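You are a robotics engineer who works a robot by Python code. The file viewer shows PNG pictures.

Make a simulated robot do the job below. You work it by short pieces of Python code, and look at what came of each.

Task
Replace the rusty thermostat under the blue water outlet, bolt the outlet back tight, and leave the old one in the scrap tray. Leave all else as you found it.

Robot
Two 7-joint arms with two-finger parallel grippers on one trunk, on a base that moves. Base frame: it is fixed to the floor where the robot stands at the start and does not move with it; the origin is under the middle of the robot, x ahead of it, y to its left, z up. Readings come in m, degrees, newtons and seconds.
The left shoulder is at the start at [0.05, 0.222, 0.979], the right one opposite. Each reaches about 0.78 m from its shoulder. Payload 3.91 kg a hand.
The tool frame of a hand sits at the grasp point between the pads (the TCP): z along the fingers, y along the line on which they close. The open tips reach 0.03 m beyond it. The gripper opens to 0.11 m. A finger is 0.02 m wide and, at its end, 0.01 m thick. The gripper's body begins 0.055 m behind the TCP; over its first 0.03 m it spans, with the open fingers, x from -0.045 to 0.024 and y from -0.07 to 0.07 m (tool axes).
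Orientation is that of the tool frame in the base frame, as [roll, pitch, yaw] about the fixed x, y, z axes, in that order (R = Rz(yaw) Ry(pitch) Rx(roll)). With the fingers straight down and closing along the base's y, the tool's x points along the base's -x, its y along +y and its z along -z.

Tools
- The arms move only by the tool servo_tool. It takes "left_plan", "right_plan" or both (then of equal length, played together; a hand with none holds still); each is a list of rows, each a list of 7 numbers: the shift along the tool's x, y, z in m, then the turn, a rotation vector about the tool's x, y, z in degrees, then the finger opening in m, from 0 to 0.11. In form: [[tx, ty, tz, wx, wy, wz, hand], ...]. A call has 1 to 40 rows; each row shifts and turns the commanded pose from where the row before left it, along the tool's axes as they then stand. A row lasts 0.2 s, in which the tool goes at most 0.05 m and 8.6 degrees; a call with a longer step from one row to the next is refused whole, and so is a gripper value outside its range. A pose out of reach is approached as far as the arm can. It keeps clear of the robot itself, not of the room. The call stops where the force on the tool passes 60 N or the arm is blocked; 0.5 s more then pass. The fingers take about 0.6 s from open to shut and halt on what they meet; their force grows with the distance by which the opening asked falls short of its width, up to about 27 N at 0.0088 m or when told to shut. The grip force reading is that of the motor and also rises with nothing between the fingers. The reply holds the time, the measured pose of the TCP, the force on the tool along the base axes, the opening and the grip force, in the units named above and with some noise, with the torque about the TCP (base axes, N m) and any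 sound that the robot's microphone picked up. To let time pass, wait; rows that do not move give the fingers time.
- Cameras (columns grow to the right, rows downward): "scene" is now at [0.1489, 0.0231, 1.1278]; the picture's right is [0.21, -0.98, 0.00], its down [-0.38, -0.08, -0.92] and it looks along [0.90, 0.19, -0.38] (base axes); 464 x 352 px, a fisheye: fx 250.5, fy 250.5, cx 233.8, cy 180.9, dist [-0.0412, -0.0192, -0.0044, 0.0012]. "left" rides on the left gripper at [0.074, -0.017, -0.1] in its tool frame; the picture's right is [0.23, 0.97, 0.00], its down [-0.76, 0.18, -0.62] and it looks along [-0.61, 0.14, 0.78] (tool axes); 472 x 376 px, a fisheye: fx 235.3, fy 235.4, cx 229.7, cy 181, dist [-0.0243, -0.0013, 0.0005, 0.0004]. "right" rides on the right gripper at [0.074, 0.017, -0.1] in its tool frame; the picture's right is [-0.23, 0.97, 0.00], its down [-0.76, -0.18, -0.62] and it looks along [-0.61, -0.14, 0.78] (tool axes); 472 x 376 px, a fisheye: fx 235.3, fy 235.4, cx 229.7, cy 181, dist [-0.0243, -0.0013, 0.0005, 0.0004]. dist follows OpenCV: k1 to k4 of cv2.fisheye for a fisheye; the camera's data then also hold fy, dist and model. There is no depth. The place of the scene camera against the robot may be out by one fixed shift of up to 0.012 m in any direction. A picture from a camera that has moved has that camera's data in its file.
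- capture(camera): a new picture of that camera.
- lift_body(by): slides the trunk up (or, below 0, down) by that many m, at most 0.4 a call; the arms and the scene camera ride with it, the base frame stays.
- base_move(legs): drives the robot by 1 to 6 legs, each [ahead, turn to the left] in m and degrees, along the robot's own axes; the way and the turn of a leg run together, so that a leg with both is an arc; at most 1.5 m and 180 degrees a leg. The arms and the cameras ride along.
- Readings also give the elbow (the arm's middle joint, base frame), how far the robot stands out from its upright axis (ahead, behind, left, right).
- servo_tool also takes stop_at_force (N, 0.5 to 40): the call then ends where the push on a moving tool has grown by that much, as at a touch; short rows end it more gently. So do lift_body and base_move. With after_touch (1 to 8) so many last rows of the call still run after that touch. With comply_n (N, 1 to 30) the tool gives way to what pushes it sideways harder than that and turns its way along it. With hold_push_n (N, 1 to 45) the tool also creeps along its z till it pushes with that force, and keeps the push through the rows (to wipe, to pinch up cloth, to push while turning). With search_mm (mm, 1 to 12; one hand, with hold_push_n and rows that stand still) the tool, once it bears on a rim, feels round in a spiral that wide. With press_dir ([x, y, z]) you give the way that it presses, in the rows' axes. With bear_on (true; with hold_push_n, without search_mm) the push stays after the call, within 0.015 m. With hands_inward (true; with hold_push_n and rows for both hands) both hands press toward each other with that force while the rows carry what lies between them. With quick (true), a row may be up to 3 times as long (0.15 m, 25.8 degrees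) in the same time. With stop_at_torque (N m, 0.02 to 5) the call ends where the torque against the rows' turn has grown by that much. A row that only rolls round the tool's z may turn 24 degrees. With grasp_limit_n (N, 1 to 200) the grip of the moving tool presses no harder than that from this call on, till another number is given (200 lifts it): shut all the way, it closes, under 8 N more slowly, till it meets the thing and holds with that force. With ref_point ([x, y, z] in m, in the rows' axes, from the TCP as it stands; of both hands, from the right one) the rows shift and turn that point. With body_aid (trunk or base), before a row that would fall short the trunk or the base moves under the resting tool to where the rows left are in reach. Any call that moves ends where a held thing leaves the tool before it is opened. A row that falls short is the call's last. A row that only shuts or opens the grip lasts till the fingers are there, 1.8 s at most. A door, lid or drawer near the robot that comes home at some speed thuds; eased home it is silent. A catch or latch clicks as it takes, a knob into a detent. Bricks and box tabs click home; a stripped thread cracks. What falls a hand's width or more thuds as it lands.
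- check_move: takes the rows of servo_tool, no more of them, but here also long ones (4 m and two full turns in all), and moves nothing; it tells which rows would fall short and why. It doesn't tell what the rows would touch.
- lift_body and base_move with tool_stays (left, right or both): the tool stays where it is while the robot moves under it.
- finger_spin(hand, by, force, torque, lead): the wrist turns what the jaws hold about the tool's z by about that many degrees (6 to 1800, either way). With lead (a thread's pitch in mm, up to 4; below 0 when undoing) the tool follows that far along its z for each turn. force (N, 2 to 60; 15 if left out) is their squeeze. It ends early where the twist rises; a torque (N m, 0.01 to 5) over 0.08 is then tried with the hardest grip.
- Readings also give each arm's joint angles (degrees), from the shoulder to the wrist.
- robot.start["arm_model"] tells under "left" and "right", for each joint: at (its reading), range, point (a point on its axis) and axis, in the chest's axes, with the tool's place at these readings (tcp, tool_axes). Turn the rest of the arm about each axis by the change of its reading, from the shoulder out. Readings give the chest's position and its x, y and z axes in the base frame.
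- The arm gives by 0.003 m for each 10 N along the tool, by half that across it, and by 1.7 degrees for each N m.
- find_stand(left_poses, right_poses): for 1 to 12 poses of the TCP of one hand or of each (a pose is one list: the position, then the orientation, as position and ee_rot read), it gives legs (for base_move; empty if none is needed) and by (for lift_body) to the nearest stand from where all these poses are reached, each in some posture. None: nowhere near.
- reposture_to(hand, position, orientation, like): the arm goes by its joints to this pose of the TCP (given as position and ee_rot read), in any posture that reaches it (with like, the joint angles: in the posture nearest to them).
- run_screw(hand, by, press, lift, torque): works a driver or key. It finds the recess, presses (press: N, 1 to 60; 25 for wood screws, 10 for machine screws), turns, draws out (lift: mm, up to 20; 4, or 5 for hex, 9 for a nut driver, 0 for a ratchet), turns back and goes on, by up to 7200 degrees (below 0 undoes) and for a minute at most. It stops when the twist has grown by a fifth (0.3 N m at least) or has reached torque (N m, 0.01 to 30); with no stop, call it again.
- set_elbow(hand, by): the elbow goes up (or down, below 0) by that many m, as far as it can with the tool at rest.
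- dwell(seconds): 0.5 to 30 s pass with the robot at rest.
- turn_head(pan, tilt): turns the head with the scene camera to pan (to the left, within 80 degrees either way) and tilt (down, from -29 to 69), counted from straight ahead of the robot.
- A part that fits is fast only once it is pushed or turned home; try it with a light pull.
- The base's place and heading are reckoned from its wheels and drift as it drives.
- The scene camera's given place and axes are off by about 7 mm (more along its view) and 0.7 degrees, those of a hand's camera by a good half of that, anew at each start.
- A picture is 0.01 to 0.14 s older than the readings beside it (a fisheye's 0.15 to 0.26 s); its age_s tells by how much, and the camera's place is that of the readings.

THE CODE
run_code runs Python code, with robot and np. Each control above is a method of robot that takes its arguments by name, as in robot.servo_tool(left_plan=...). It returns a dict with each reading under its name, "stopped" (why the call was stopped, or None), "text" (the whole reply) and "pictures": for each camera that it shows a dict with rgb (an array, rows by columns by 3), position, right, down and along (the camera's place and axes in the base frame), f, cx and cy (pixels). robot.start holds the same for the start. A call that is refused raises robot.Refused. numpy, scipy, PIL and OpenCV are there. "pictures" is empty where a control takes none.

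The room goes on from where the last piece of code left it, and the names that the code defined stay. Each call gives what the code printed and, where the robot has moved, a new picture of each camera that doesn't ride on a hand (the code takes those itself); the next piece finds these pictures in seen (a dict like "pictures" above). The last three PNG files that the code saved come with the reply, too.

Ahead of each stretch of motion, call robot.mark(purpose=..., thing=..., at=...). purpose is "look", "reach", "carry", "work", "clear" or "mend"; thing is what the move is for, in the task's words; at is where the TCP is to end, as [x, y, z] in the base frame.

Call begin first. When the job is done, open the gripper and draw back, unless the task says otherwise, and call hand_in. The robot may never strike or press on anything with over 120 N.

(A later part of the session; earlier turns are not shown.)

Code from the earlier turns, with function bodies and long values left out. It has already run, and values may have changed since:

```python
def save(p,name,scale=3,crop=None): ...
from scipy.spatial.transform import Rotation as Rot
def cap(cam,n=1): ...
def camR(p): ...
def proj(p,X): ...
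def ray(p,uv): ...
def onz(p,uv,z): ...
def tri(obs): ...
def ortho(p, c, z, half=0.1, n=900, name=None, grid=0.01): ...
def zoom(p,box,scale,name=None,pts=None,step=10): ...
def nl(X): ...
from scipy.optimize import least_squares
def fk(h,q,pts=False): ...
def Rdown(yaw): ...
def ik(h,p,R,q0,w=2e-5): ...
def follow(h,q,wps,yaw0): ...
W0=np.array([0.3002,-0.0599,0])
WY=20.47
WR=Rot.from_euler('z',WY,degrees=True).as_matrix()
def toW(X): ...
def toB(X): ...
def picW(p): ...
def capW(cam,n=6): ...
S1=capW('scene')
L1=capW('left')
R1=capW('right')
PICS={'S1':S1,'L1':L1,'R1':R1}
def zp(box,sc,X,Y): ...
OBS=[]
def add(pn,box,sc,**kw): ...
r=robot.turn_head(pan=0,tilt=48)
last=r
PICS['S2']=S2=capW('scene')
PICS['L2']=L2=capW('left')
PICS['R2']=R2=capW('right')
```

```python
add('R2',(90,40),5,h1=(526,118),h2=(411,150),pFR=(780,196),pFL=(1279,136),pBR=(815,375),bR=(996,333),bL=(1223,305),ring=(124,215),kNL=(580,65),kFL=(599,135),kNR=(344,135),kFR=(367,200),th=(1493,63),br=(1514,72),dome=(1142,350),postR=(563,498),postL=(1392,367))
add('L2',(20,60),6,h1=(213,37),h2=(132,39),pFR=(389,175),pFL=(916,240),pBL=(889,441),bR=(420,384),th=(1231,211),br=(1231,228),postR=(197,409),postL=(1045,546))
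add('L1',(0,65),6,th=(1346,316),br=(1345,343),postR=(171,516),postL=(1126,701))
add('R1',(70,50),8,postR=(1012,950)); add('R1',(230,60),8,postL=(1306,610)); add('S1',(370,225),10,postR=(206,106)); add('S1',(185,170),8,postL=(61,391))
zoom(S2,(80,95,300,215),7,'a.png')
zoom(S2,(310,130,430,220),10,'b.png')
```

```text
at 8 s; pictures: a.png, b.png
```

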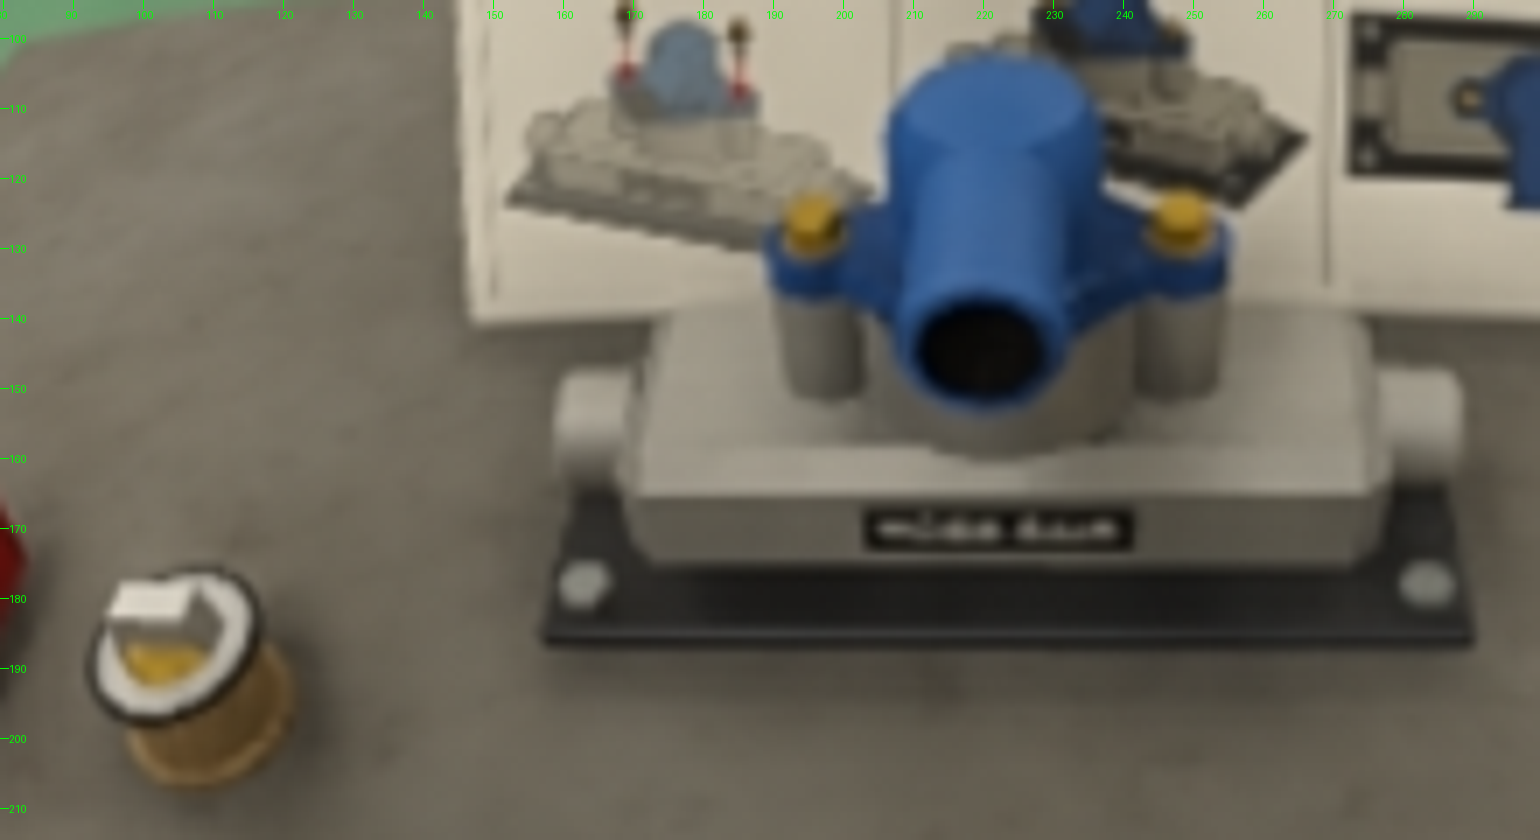

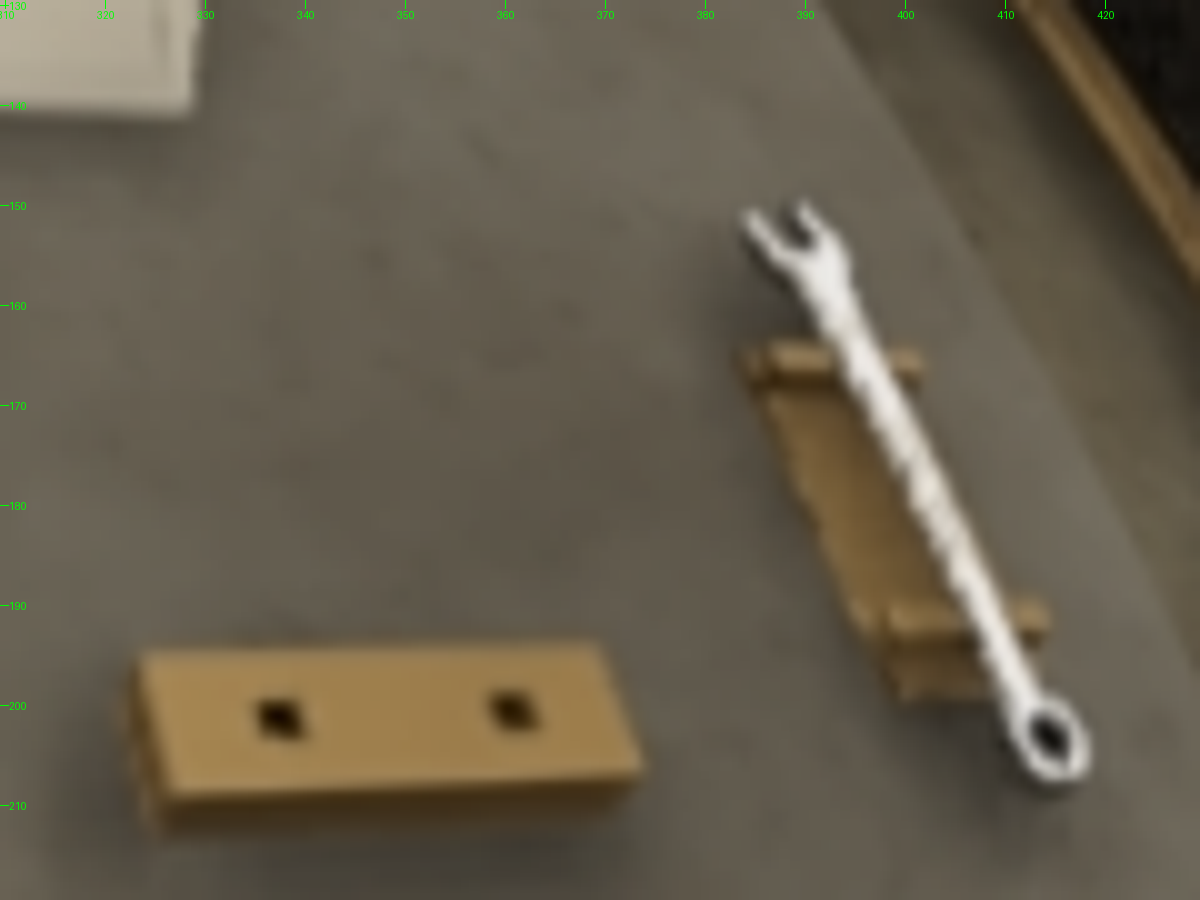

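```python
add('S2',(80,95),7,pFL=(584,584),pFR=(1427,583),bL=(811,214),bR=(1181,211),th=(175,645),br=(153,600),postL=(472,326),dome=(993,109))
add('S2',(310,130),10,h1=(281,719),h2=(514,711),ring=(1051,738),kNL=(171,798),kNR=(646,772),kFL=(139,652),kFR=(599,644),postR=(192,118),jaw=(806,250))
add('R1',(70,50),8,jaw=(388,921)); add('R2',(90,40),5,jaw=(233,488)); add('S1',(370,225),10,jaw=(789,184))
CAL={c:np.zeros(6) for c in ('scene','left','right')}
def corr(p,c=None,e=None):
    c=CAL[p['cam']] if c is None else c
    if e is not None: c=c+e
    q=dict(p); R=camR(p); q['position']=p['position']+R@c[:3]; R2=R@Rot.from_rotvec(c[3:]).as_matrix()
    q['right'],q['down'],q['along']=R2.T; return q
PT={};PE={}
def BA(extra=None,verbose=True):
    names=sorted({k for _,k,_ in OBS if sum(1 for o in OBS if o[1]==k)>1}); pn=sorted({o[0] for o in OBS}); cams=list(CAL)
    X0=[tri([(corr(PICS[a]),uv) for a,k,uv in OBS if k==n])[0] for n in names]
    x0=np.r_[np.concatenate([CAL[c] for c in cams]),np.zeros(6*len(pn)),np.ravel(X0)]
    grp={a:([names.index(k) for b,k,uv in OBS if b==a and k in names],np.array([uv for b,k,uv in OBS if b==a and k in names])) for a in pn}
    def un(x): return x[:18].reshape(3,6),x[18:18+6*len(pn)].reshape(-1,6),x[18+6*len(pn):].reshape(-1,3)
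    def f(x):
        C,E,X=un(x); res=[]
        for i,a in enumerate(pn):
            p=PICS[a]; res.append(((proj(corr(p,C[cams.index(p['cam'])],E[i]),X[grp[a][0]])-grp[a][1])/0.3).ravel())
        res+= [C[0]/np.r_[[.007]*3,[.009]*3],C[1]/np.r_[[.003]*3,[.005]*3],C[2]/np.r_[[.003]*3,[.005]*3],(E/np.r_[[.0004]*3,[.001]*3]).ravel()]
        if extra: res.append(np.array(extra(dict(zip(names,X)),dict(zip(cams,C)))))
        return np.concatenate(res)
    s=least_squares(f,x0,loss='soft_l1',f_scale=2,x_scale=0.001); C,E,X=un(s.x)
    sd=un(np.sqrt(np.diag(np.linalg.inv(s.jac.T@s.jac))))
    for i,c in enumerate(cams): CAL[c]=C[i]; print(c,np.round(C[i][:3]*1000,1),np.round(np.degrees(C[i][3:]),2),'+-',np.round(sd[0][i][:3]*1000,1))
    for i,a in enumerate(pn):
        PE[a]=E[i]; p=PICS[a]; e=proj(corr(p,None,E[i]),X[grp[a][0]])-grp[a][1]
        if verbose: print(a,'rms %.2f'%np.sqrt((e**2).mean()),np.round(E[i][:3]*1000,1),np.round(np.degrees(E[i][3:]),2),[(names[j],np.round(v,1).tolist()) for j,v in zip(grp[a][0],e) if np.abs(v).max()>0.8])
    for i,n in enumerate(names):
        PT[n]=X[i]
        if verbose: print(n,X[i],np.round(sd[2][i]*1000,1))
BA()
```

```text
scene [-2.3  7.2  7. ] [-0.36  0.12  0.33] +- [2.2 1.8 1.6]
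left [0.4 1.7 2.6] [0.33 0.29 0.08] +- [2.3 1.9 1.9]
right [-2.3  1.2  1.8] [-0.15  0.32 -0.52] +- [2.2 2.  1.6]
L1 rms 0.16 [0.  0.4 0.1] [-0.05 -0.    0.  ] []
L2 rms 0.11 [-0.  -0.3 -0. ] [ 0.06  0.01 -0.  ] []
R1 rms 0.19 [-0.2 -0.1  0. ] [ 0.01 -0.02 -0.01] []
R2 rms 0.20 [ 0.2  0.2 -0. ] [-0.02  0.03 -0.01] []
S1 rms 0.20 [-0.  -0.2  0. ] [ 0.01  0.   -0.04] []
S2 rms 0.18 [-0.   0.2  0. ] [-0.02  0.    0.05] []
bL [0.4804 0.0663 0.9442] [2.2 2.4 2.3]
bR [ 0.4795 -0.024   0.9446] [2.2 2.4 2.3]
br [0.4007 0.2402 0.8932] [2.2 2.6 2.7]
dome [0.4812 0.0213 0.9734] [2.3 2.4 2.4]
h1 [ 0.38   -0.1838  0.8562] [2.2 2.6 2.8]
h2 [ 0.3798 -0.2342  0.8558] [2.3 2.8 2.9]
jaw [ 0.5091 -0.3726  0.8579] [2.9 3.7 3.4]
kFL [ 0.3945 -0.1581  0.8576] [2.2 2.6 2.8]
kFR [ 0.395  -0.2596  0.8559] [2.3 2.9 2.9]
kNL [ 0.3634 -0.1568  0.858 ] [2.1 2.6 2.7]
kNR [ 0.3645 -0.2598  0.8551] [2.3 2.9 2.9]
pBL [0.5236 0.1315 0.8542] [4.5 2.8 6.5]
pBR [ 0.5231 -0.0912  0.8521] [4.3 2.6 7.7]
pFL [0.438  0.133  0.8569] [2.2 2.4 2.6]
pFR [ 0.4379 -0.0905  0.8553] [2.2 2.5 2.7]
postL [0.5608 0.1993 0.8499] [2.7 2.6 2.9]
postR [ 0.5622 -0.2203  0.8457] [2.7 3.  3.1]
ring [ 0.3627 -0.37    0.86  ] [2.5 3.5 3.4]
th [0.4    0.24   0.8766] [2.2 2.6 2.8]
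at 8 s; pictures: none, as the robot has not moved
```

```python
def pose(h,r=None):
    r=r or last
    return toW(r[h+'_position']), WR.T@Rot.from_euler('xyz',r[h+'_ee_rot'],degrees=True).as_matrix()
def yawof(R): return np.degrees(np.arctan2(R[1,0],R[0,0]))
def st(h,r=None):
    r=r or last; p,R=pose(h,r)
    print(h,'p',p,'yaw %.1f'%yawof(R),'z',np.round(R[:,2],3),'F',np.round(np.array(r[h+'_contact_force'])@WR,1),'T',np.round(np.array(r[h+'_wrist_torque'])@WR,2),'open',r[h+'_opening'],'g',r[h+'_gripper_force'],'q',np.round(r[h+'_joint angles']),'stop',r['stopped'])
def extra(r):
    keys=('clock','left_','right_','trunk travel','robot x','stands out','chest ','head pan')
    for l in r['text'].split('\n'):
        if not l.startswith(keys) or 'mean' in l: print('   >',l)
def rows_from(p0,R0,poses,gs):
    rows=[]
    for (p,R),g in zip(poses,gs):
        rows.append([*map(float,R0.T@(p-p0)),*map(float,Rot.from_matrix(R0.T@R).as_rotvec(degrees=True)),float(g)]); p0,R0=p,R
    return rows
GR={'left':0.11,'right':0.11}
def path(p0,R0,wps,g0,g1=None,v=0.04,w=7.5,rad=0.04,nmin=2,gspan=(0,0.8),Rend=None):
    # wps: [(xyz, yaw)] yaw unwrapped relative to the present yaw; corners are rounded
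    y0=yawof(R0); tilt=Rot.from_matrix(R0@Rdown(y0).T).as_rotvec()
    K=v/w; pts=[np.r_[p0,y0*K]]; yp=y0
    for p,y in wps:
        y=yp if y is None else yp+((y-yp+180)%360-180); pts.append(np.r_[p,y*K]); yp=y
    t1=np.zeros(3) if Rend is None else Rot.from_matrix(Rend@Rdown(yp).T).as_rotvec()
    d=[pts[0]]
    for i in range(1,len(pts)-1):
        a,b,c=pts[i-1:i+2]; la,lc=np.linalg.norm(a-b),np.linalg.norm(c-b)
        A=b+(a-b)*min(rad/la,0.5); C=b+(c-b)*min(rad/lc,0.5)
        d+=[(1-t)**2*A+2*t*(1-t)*b+t*t*C for t in np.linspace(0,1,12)]
    d=np.array(d+[pts[-1]]); dd=np.diff(d,axis=0)
    s=np.r_[0,np.cumsum(np.maximum(np.linalg.norm(dd[:,:3],axis=1),np.abs(dd[:,3]))+1e-9)]
    n=nmin
    while True:
        sp=np.array([min(1,(i+.8)/2.5,(n-i-.3)/3) for i in range(n)])
        if sp.sum()*v>=s[-1]: break
        n+=1
    u=np.cumsum(sp)/sp.sum(); out=[];gs=[]
    g1=g0 if g1 is None else g1
    for t in u:
        x=np.array([np.interp(t*s[-1],s,d[:,j]) for j in range(4)])
        out.append((x[:3],Rot.from_rotvec(tilt*(1-t)+t1*t).as_matrix()@Rdown(x[3]/K)))
        gs.append(g0+(g1-g0)*np.clip((t-gspan[0])/(gspan[1]-gspan[0]),0,1))
    return rows_from(p0,R0,out,gs)
def plan(h,wps,g=None,**k):
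    p0,R0=pose(h); return path(p0,R0,[(np.array(p,float),y) for p,y in wps],GR[h],g,**k)
def servo(h,rows,quiet=False,**k):
    global last
    r=robot.servo_tool(**{h+'_plan':rows},**k); last=r; GR[h]=rows[-1][6]
    if not quiet: st(h); extra(r)
    return r
def mark(purpose,thing,at): robot.mark(purpose=purpose,thing=thing,at=[float(x) for x in toB(at)])
ortho(corr(R1),(0.44,-0.37),0.86,0.1,900,'a.png')
ortho(corr(R1),(0.48,0.02),0.944,0.07,900,'b.png')
rows=plan('right',[((0.445,-0.372,0.99),180),((0.452,-0.372,0.95),180)],g=0.035)
print(len(rows)); print(robot.check_move(right_plan=rows)['text'])
print(tri([(corr(S1),(208.5,85.5)),(corr(S2),(147,17.5))]),tri([(corr(S1),(388.5,99.5)),(corr(S2),(329,18.5))]))
```

```text
13
every row is in reach
(array([0.7186, 0.2027, 1.1087]), [array([0.3, 0. ]), array([-0.3,  0. ])]) (array([ 0.7227, -0.2269,  1.1086]), [array([0.2, 0.1]), array([-0.2, -0.1])])
at 8 s; pictures: scene, a.png, b.png
```

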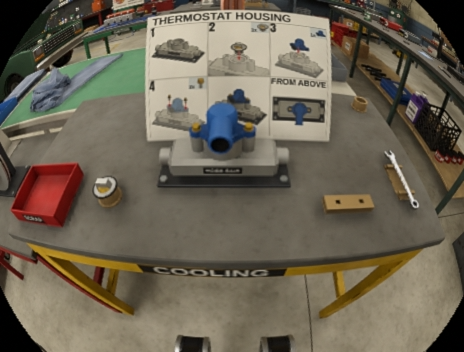

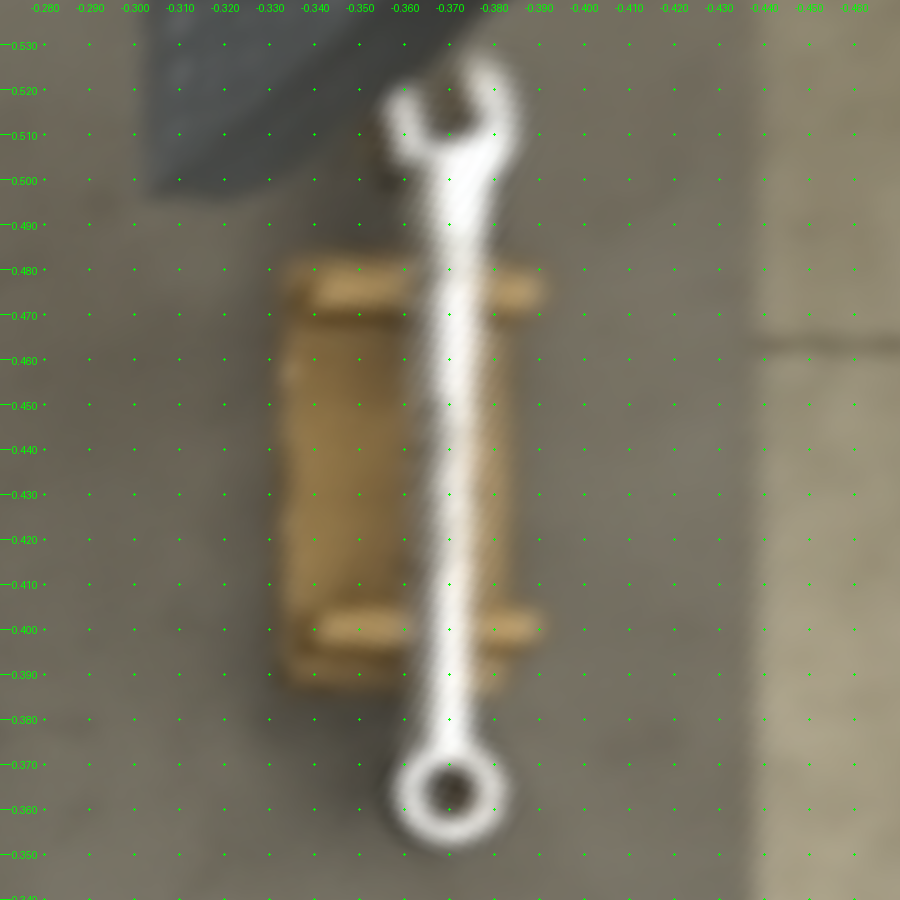

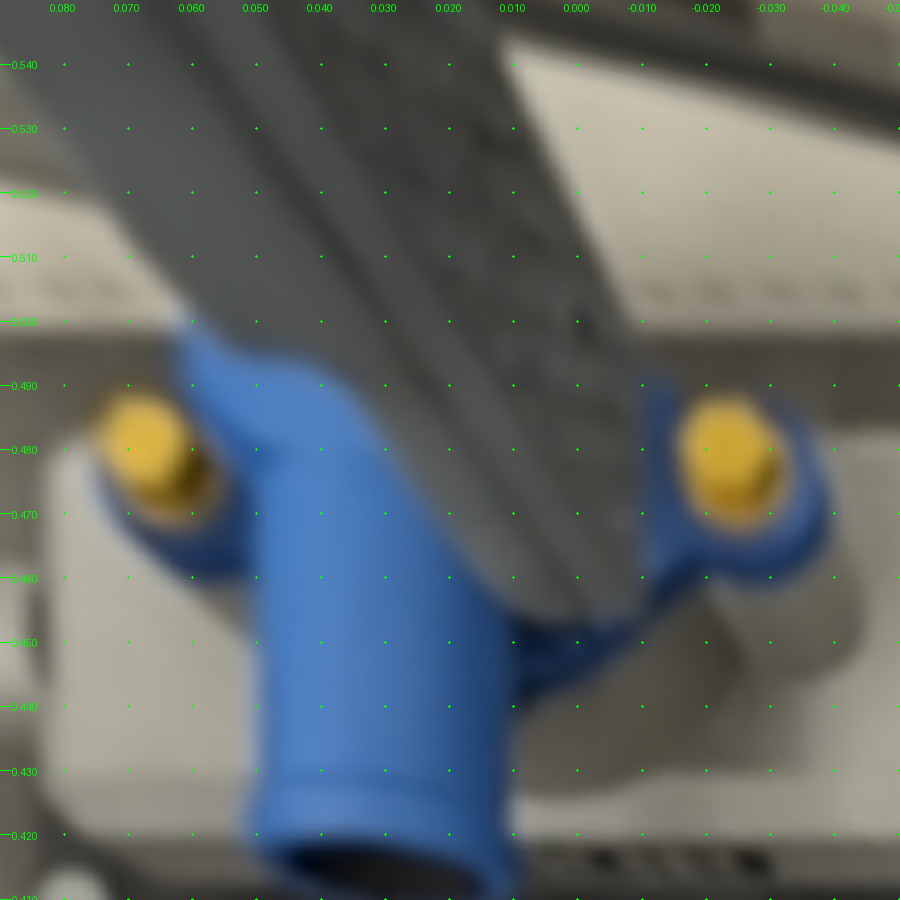

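```python
mark('reach','wrench',(0.454,-0.371,0.882))
r=servo('right',plan('right',[((0.448,-0.371,1.0),180),((0.454,-0.371,0.925),180)],g=0.035))
PICS['R3']=R3=capW('right',12); PICS['S3']=S3=capW('scene')
zoom(R3,(100,0,372,220),5,'a.png',pts=proj(corr(R3),list(PT.values())))
zoom(R3,(300,0,472,160),7,'b.png',pts=proj(corr(R3),list(PT.values())))
zoom(S3,(344,90,464,220),8,'c.png')
```

```text
right p [ 0.4558 -0.3699  0.925 ] yaw -180.0 z [-0.     0.002 -1.   ] F [-0.9  0.5  0.1] T [0.02 0.03 0.02] open 0.0352 g 0.0 q [ 115.   63. -120.   93.  -79.   82. -154.] stop None
   > right joints allow a turn about the tool's z of: [330.0, -10.0]
at 11 s; pictures: scene, a.png, b.png, c.png
```

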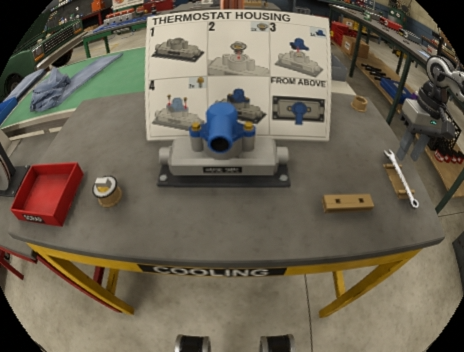

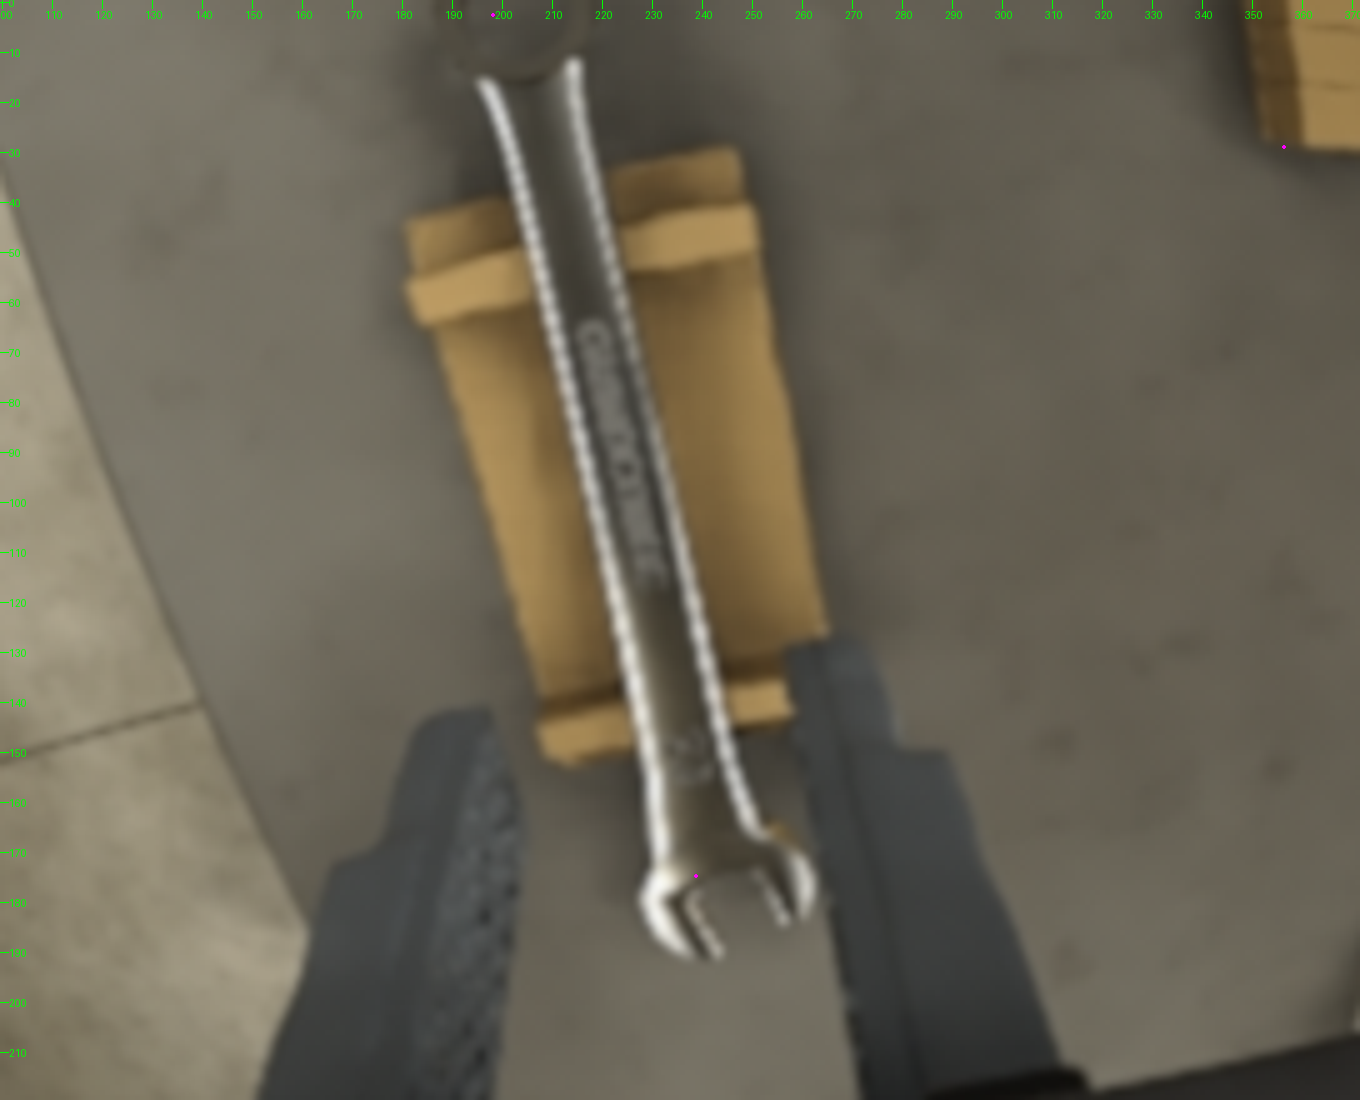

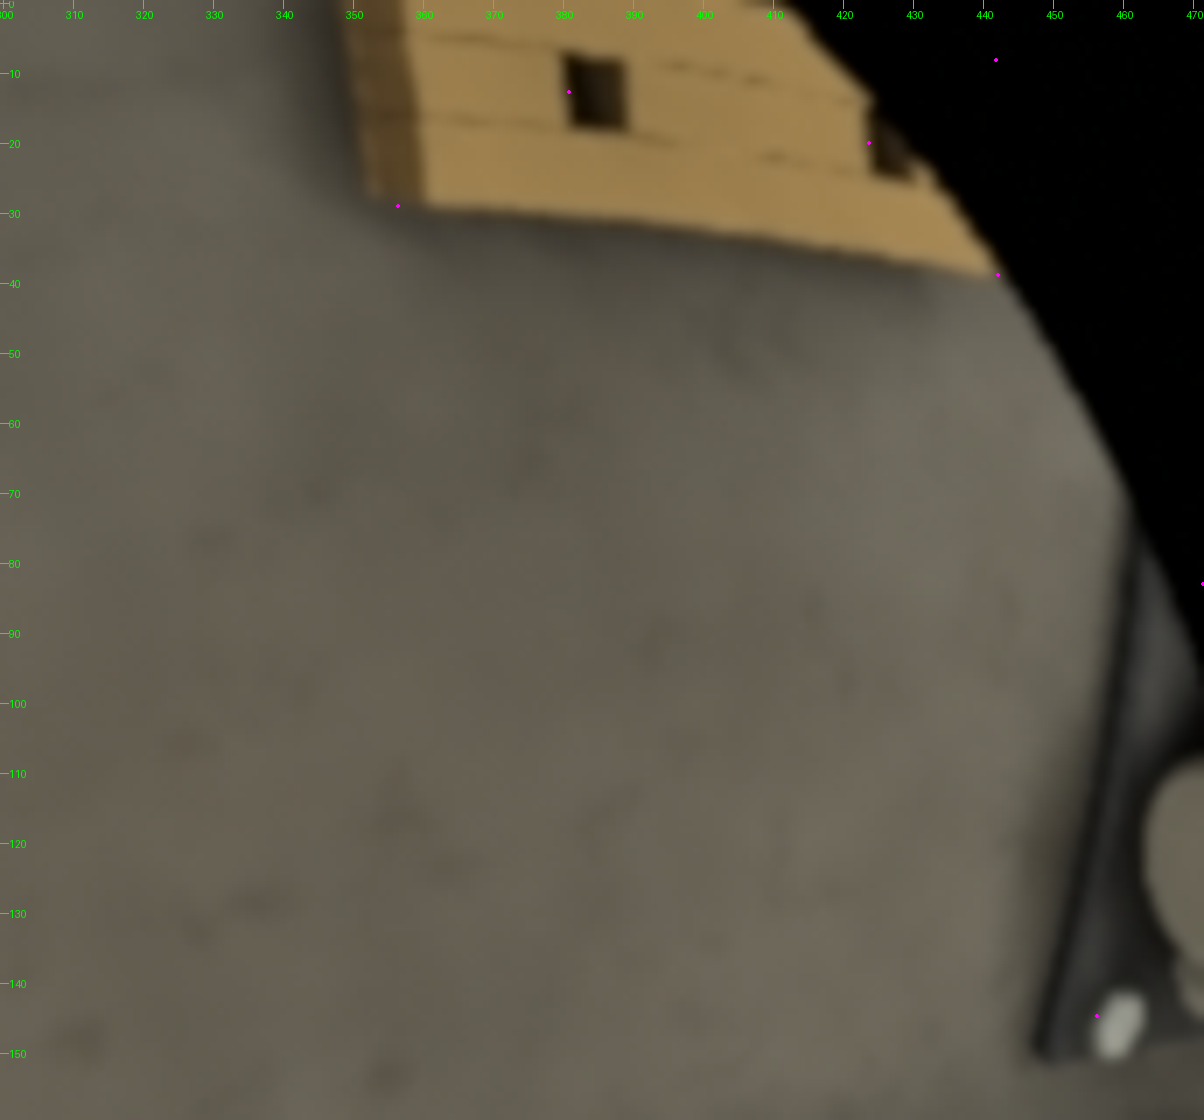

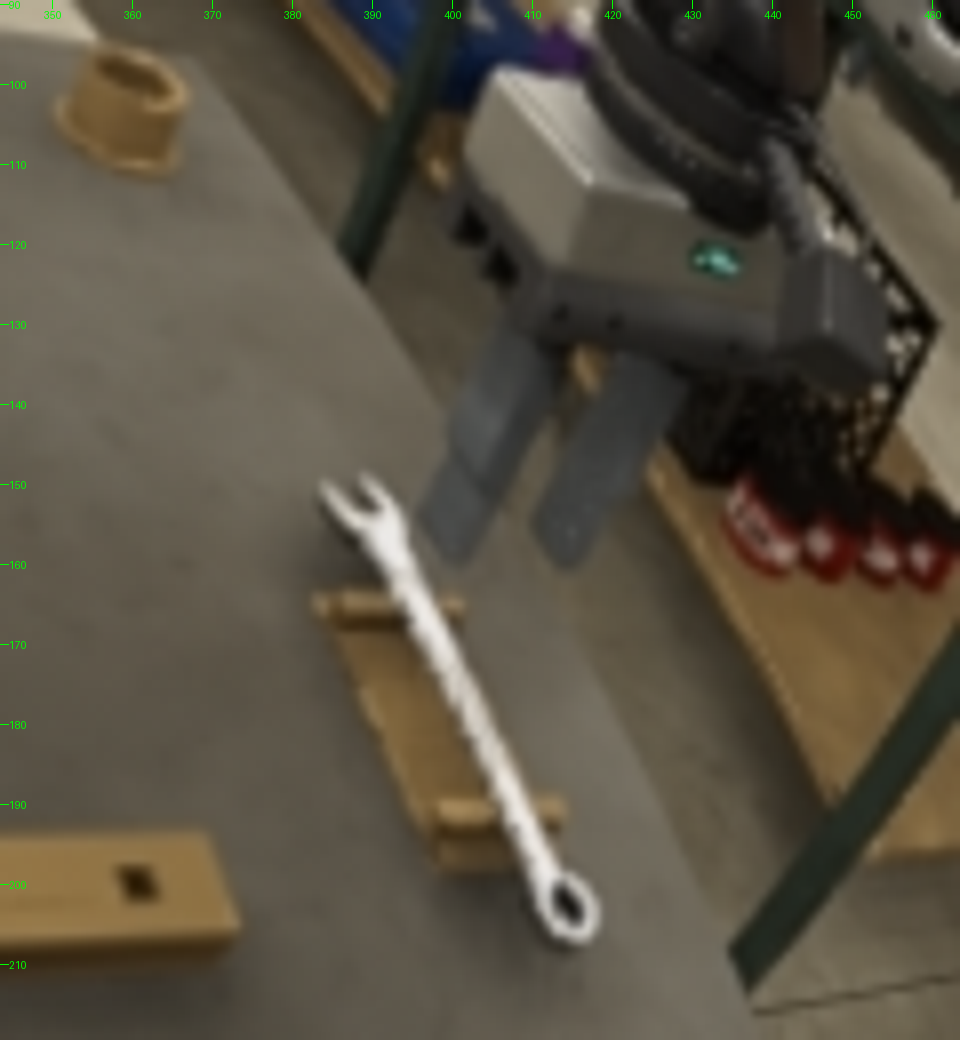

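```python
add('R3',(300,0),7,h2=(595,93),kFR=(426,207),pBR=(1119,1025)); add('R3',(100,0),5,jaw=(718,878))
add('S3',(344,90),8,h2=(138,884),ring=(567,907),kNR=(242,928),kFR=(205,831))
def toolpose(p):
    # nominal tool pose from the camera data
    s=1 if p['cam']=='right' else -1
    Rc=TC[p['cam']][1]; R=camR(p)@Rc.T; return p['position']-R@TC[p['cam']][0],R
TC={}
for h,p in (('right',R3),('left',capW('left',1))):
    a,R=pose(h); TC[h]=(R.T@(p['position']-a),R.T@camR(p)); print(TC[h])
def toolcam(h,c=None):
    q=dict(R3); q['cam']=h; q['position']=TC[h][0]; q['right'],q['down'],q['along']=TC[h][1].T; return corr(q,c)
BA()
for h,uv in [('right',zp((100,0),5,490,710)),('right',zp((100,0),5,786,650)),('right',zp((70,50),8,597,828)),('right',zp((230,60),8,692,478))]:
    print(onz(toolcam(h),uv,0.03))
a,R=pose('right')
zoom(S3,(380,130,440,180),14,'b.png',pts=proj(corr(S3),[a+R@np.array([x,y,0.03]) for x in (-.005,.005) for y in (-.0176,.0176)]))
ortho(corr(R3),(0.44,-0.37),PT['ring'][2],0.1,1100,'a.png')
```

```text
(array([ 0.074 ,  0.0192, -0.1016]), array([[-0.2249, -0.7626, -0.6066],
       [ 0.9744, -0.1763, -0.1395],
       [-0.0006, -0.6224,  0.7827]]))
(array([ 0.0723, -0.0176, -0.1019]), array([[ 0.2258, -0.7616, -0.6074],
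       [ 0.9742,  0.1756,  0.142 ],
       [-0.0015, -0.6238,  0.7816]]))
scene [-1.7  6.9  8.3] [-0.35 -0.    0.25] +- [2.2 1.7 1.6]
left [-0.2  1.9  3.1] [ 0.34  0.32 -0.  ] +- [2.2 1.9 1.8]
right [-1.8  1.1  3.2] [-0.16  0.42 -0.55] +- [2.2 1.9 1.5]
L1 rms 0.16 [0.  0.4 0. ] [-0.05 -0.01 -0.01] []
L2 rms 0.12 [-0.  -0.4  0. ] [0.06 0.02 0.01] []
R1 rms 0.20 [-0.2 -0.  -0.1] [ 0.   -0.01  0.  ] []
R2 rms 0.22 [0.2 0.1 0.1] [-0.01  0.03 -0.  ] []
R3 rms 0.07 [-0.1 -0.   0.1] [ 0.   -0.01 -0.02] []
S1 rms 0.21 [-0.  -0.3  0. ] [ 0.02 -0.   -0.06] []
S2 rms 0.17 [-0.  -0.1  0.1] [ 0.02 -0.01  0.03] []
S3 rms 0.22 [ 0.   0.4 -0.1] [-0.06  0.01  0.03] []
bL [0.4803 0.0665 0.945 ] [1.9 2.2 1.9]
bR [ 0.4795 -0.0235  0.9455] [1.8 2.2 1.8]
br [0.4007 0.2396 0.8941] [2.1 2.3 2.3]
dome [0.481  0.0216 0.9742] [2.  2.2 2. ]
h1 [ 0.3806 -0.1823  0.8581] [1.8 2.3 1.9]
h2 [ 0.3804 -0.2323  0.8579] [1.7 2.2 1.8]
jaw [ 0.508  -0.368   0.8612] [2.1 2.3 2.2]
kFL [ 0.395  -0.1568  0.8594] [1.8 2.3 2. ]
kFR [ 0.3955 -0.2574  0.858 ] [1.7 2.2 1.8]
kNL [ 0.3641 -0.1555  0.8597] [1.8 2.2 1.9]
kNR [ 0.3654 -0.2574  0.8575] [1.8 2.3 2. ]
pBL [0.5233 0.1315 0.8554] [4.4 2.6 6.3]
pBR [ 0.5215 -0.0902  0.8568] [1.8 2.3 1.9]
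pFL [0.4381 0.1329 0.8581] [2.  2.2 2.1]
pFR [ 0.4381 -0.0896  0.857 ] [1.8 2.2 1.9]
postL [0.5603 0.1992 0.8512] [2.3 2.4 2.3]
postR [ 0.5617 -0.2182  0.8478] [2.  2.4 2.3]
ring [ 0.3638 -0.3673  0.8615] [2.  2.5 2.4]
th [0.4001 0.2394 0.8776] [2.1 2.4 2.3]
[ 0.0058 -0.0183  0.03  ]
[0.0062 0.0195 0.03  ]
[ 0.0064 -0.0567  0.03  ]
[0.0069 0.0577 0.03  ]
at 11 s; pictures: b.png, a.png
```

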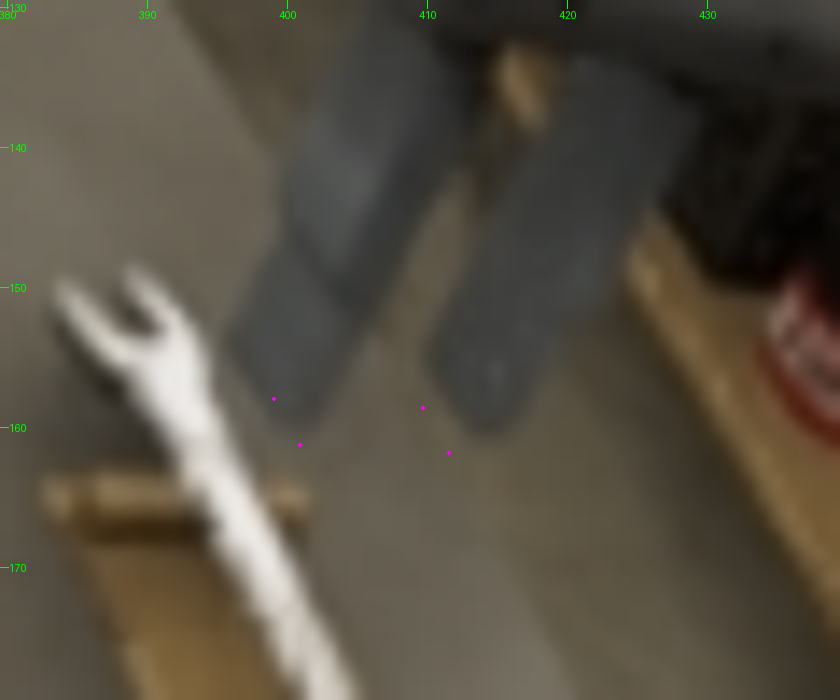

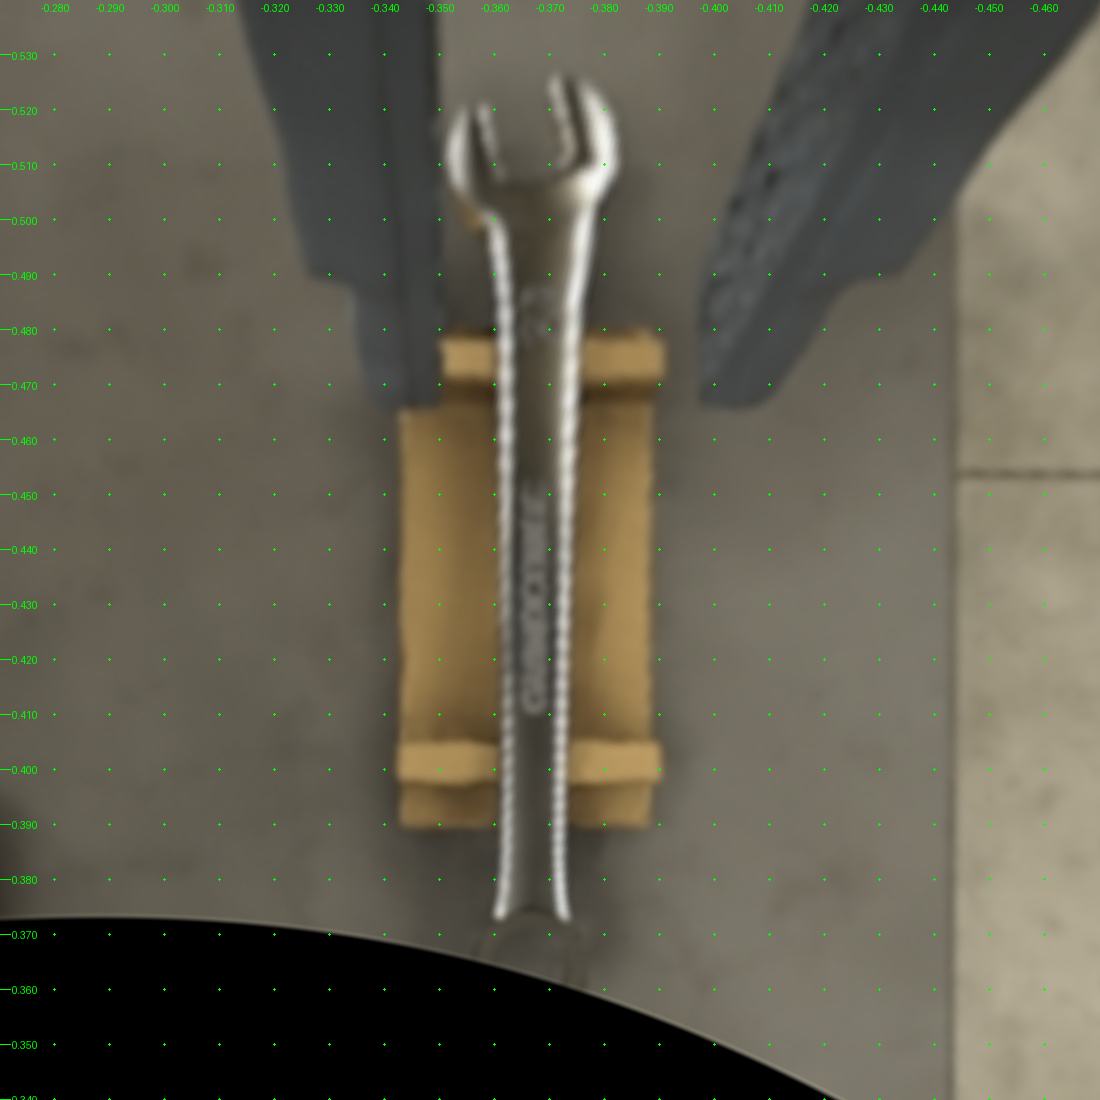

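```python
for i in range(4):
    last=robot.dwell(seconds=0.5)
    for h in ('right','left'):
        p=capW(h,1); a,R=pose(h); print(h,a,p['position'],R.T@(p['position']-a),np.round(Rot.from_matrix(camR(p)).as_euler('xyz',degrees=True),2),last[h+'_ee_rot'],last[h+'_contact_force'],last[h+'_wrist_torque'])
    print('scene',capW('scene',1)['position'],toW(last['chest position']))
print(last['text'])
print(S2['position'],S3['position'],R3['position'],L2['position'])
```

```text
right [ 0.4559 -0.3697  0.9253] [ 0.3817 -0.3507  1.0268] [ 0.0742  0.0191 -0.1015] [141.51  -0.16  77.02] [179.9, 0.0, -159.5] [0.6, -0.1, 0.3] [0.06, 0.0, 0.0]
left [0.3305 0.2321 1.2355] [0.2583 0.2146 1.3375] [ 0.0723 -0.0176 -0.102 ] [141.44   0.02 103.09] [-179.9, 0.0, -159.5] [-0.6, -0.5, -0.5] [0.03, 0.01, 0.0]
scene [ 0.1323 -0.0004  1.2022] [ 0.0002 -0.0014  1.0984]
right [ 0.456  -0.3697  0.9254] [ 0.3817 -0.3507  1.0269] [ 0.0742  0.0192 -0.1015] [141.49  -0.17  77.01] [179.9, 0.0, -159.5] [0.2, -0.5, -0.3] [-0.01, 0.02, 0.02]
left [0.3305 0.2321 1.2355] [0.2583 0.2146 1.3375] [ 0.0723 -0.0176 -0.102 ] [141.44   0.03 103.09] [-179.9, 0.0, -159.5] [-0.1, 0.0, -0.4] [0.01, -0.01, 0.0]
scene [ 0.1323 -0.0004  1.2022] [ 0.0002 -0.0014  1.0984]
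right [ 0.456  -0.3697  0.9254] [ 0.3817 -0.3507  1.0269] [ 0.0742  0.0192 -0.1015] [141.49  -0.16  77.02] [179.9, 0.0, -159.5] [0.4, 0.4, 0.4] [-0.02, 0.01, 0.01]
left [0.3305 0.2321 1.2355] [0.2583 0.2146 1.3375] [ 0.0723 -0.0176 -0.102 ] [141.44   0.02 103.09] [-179.9, 0.0, -159.5] [0.3, 0.6, 0.8] [0.01, 0.02, 0.01]
scene [ 0.1323 -0.0004  1.2022] [ 0.0002 -0.0014  1.0984]
right [ 0.456  -0.3697  0.9254] [ 0.3817 -0.3507  1.0269] [ 0.0742  0.0192 -0.1015] [141.5   -0.16  77.02] [179.9, 0.0, -159.5] [-0.1, 0.2, 0.6] [0.02, -0.01, 0.02]
left [0.3305 0.232  1.2355] [0.2583 0.2146 1.3375] [ 0.0722 -0.0175 -0.102 ] [141.44   0.02 103.09] [-179.9, 0.0, -159.5] [-0.3, 0.0, -0.7] [0.03, 0.02, 0.01]
scene [ 0.1323 -0.0004  1.2022] [ 0.0002 -0.0014  1.0984]
clock: 13.2
left_position: [0.5287, 0.273, 1.2355]
left_ee_rot: [-179.9, 0.0, -159.5]
left_contact_force: [-0.3, 0.0, -0.7]
left_mean force: [0.38, -0.37, -0.15]
left_wrist_torque: [0.03, 0.02, 0.01]
left_opening: 0.11
left_gripper_force: 0.1
left_joint angles: [-12.7, 140.8, 49.1, 93.4, -36.3, 106.1, -139.7]
left_elbow: [0.2667, 0.3549, 1.3282]
right_position: [0.8567, -0.2468, 0.9254]
right_ee_rot: [179.9, 0.0, -159.5]
right_contact_force: [-0.1, 0.2, 0.6]
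right_mean force: [0.06, -0.31, 0.21]
right_wrist_torque: [0.02, -0.01, 0.02]
right_opening: 0.0352
right_gripper_force: 0.1
right_joint angles: [114.9, 63.0, -120.2, 93.1, -79.1, 81.8, -153.7]
right_elbow: [0.6474, -0.4455, 1.1521]
trunk travel left (down, up): [-0.341, 0.142]
robot x, y, heading: [0.3005, -0.0583, 20.6]
stands out: [0.501, 0.293, 0.473, 0.547]
chest position: [0.3009, -0.0611, 1.0984]
chest axes: [[0.9367, 0.35, 0.0], [-0.35, 0.9367, 0.0], [0.0, 0.0, 1.0]]
head pan, tilt: [0.0, 47.9]
[ 0.1323 -0.0004  1.2021] [ 0.1323 -0.0005  1.2022] [ 0.3818 -0.3509  1.0266] [0.2583 0.2146 1.3374]
at 13 s; pictures: scene
```

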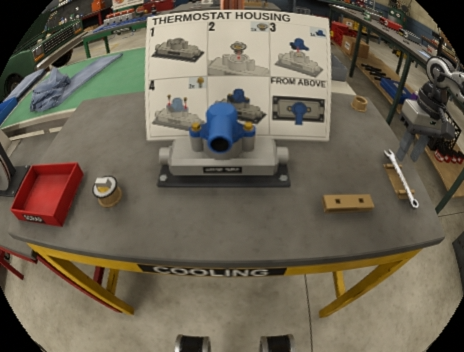

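```python
SAMP={'left':[],'right':[]}
def rpose(h,r=None):
    r=r or last
    return toW(r[h+'_position']), WR.T@Rot.from_euler('xyz',r[h+'_ee_rot'],degrees=True).as_matrix()
def pose(h,r=None): return toolpose(capW(h,1))
def samp():
    for h in SAMP:
        p=capW(h,1); a,R=rpose(h); SAMP[h].append(np.r_[R.T@(p['position']-a),Rot.from_matrix(R.T@camR(p)@TC[h][1].T).as_rotvec(degrees=True)])
def servo(h,rows,quiet=False,**k):
    global last
    r=robot.servo_tool(**{h+'_plan':rows},**k); last=r; GR[h]=rows[-1][6]; samp()
    if not quiet: st(h); extra(r)
    return r
def still(h,g=None,n=1): return [[0,0,0,0,0,0,GR[h] if g is None else g] for i in range(n)]
mark('reach','wrench',(0.442,-0.368,0.878))
r=servo('right',plan('right',[((0.442,-0.3682,0.90),179.3),((0.442,-0.3682,0.878),179.3)],g=0.028,v=0.014,rad=0.015),stop_at_force=8)
PICS['R4']=R4=capW('right',12)
if not r['stopped']:
    r=servo('right',still('right',0.0))
R5=capW('right',16); S5=capW('scene'); WRENCH_HOME=pose('right')
zoom(R4,(100,0,372,220),4,'a.png')
zoom(R5,(100,0,372,220),4,'b.png')
zoom(S5,(344,120,464,220),8,'c.png')
```

```text
right p [ 0.4414 -0.3707  0.8779] yaw 179.1 z [-0.  0. -1.] F [0.  0.  0.2] T [0.   0.01 0.01] open 0.0291 g 0.2 q [ 110.   65. -122.   97.  -83.   76. -151.] stop None
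   > right joints allow a turn about the tool's z of: [320.0, -20.0]
right p [ 0.4414 -0.3707  0.8777] yaw 179.1 z [-0.  0. -1.] F [ 0.6 -0.7  0.5] T [ 0.05 -0.01  0.02] open 0.013 g 26.8 q [ 110.   65. -122.   97.  -83.   76. -151.] stop None
   > left_mean force: [0.04, -0.09, -0.09]
   > right_mean force: [0.09, 0.49, 0.13]
   > right joints allow a turn about the tool's z of: [320.0, -20.0]
at 16 s; pictures: scene, a.png, b.png, c.png
```

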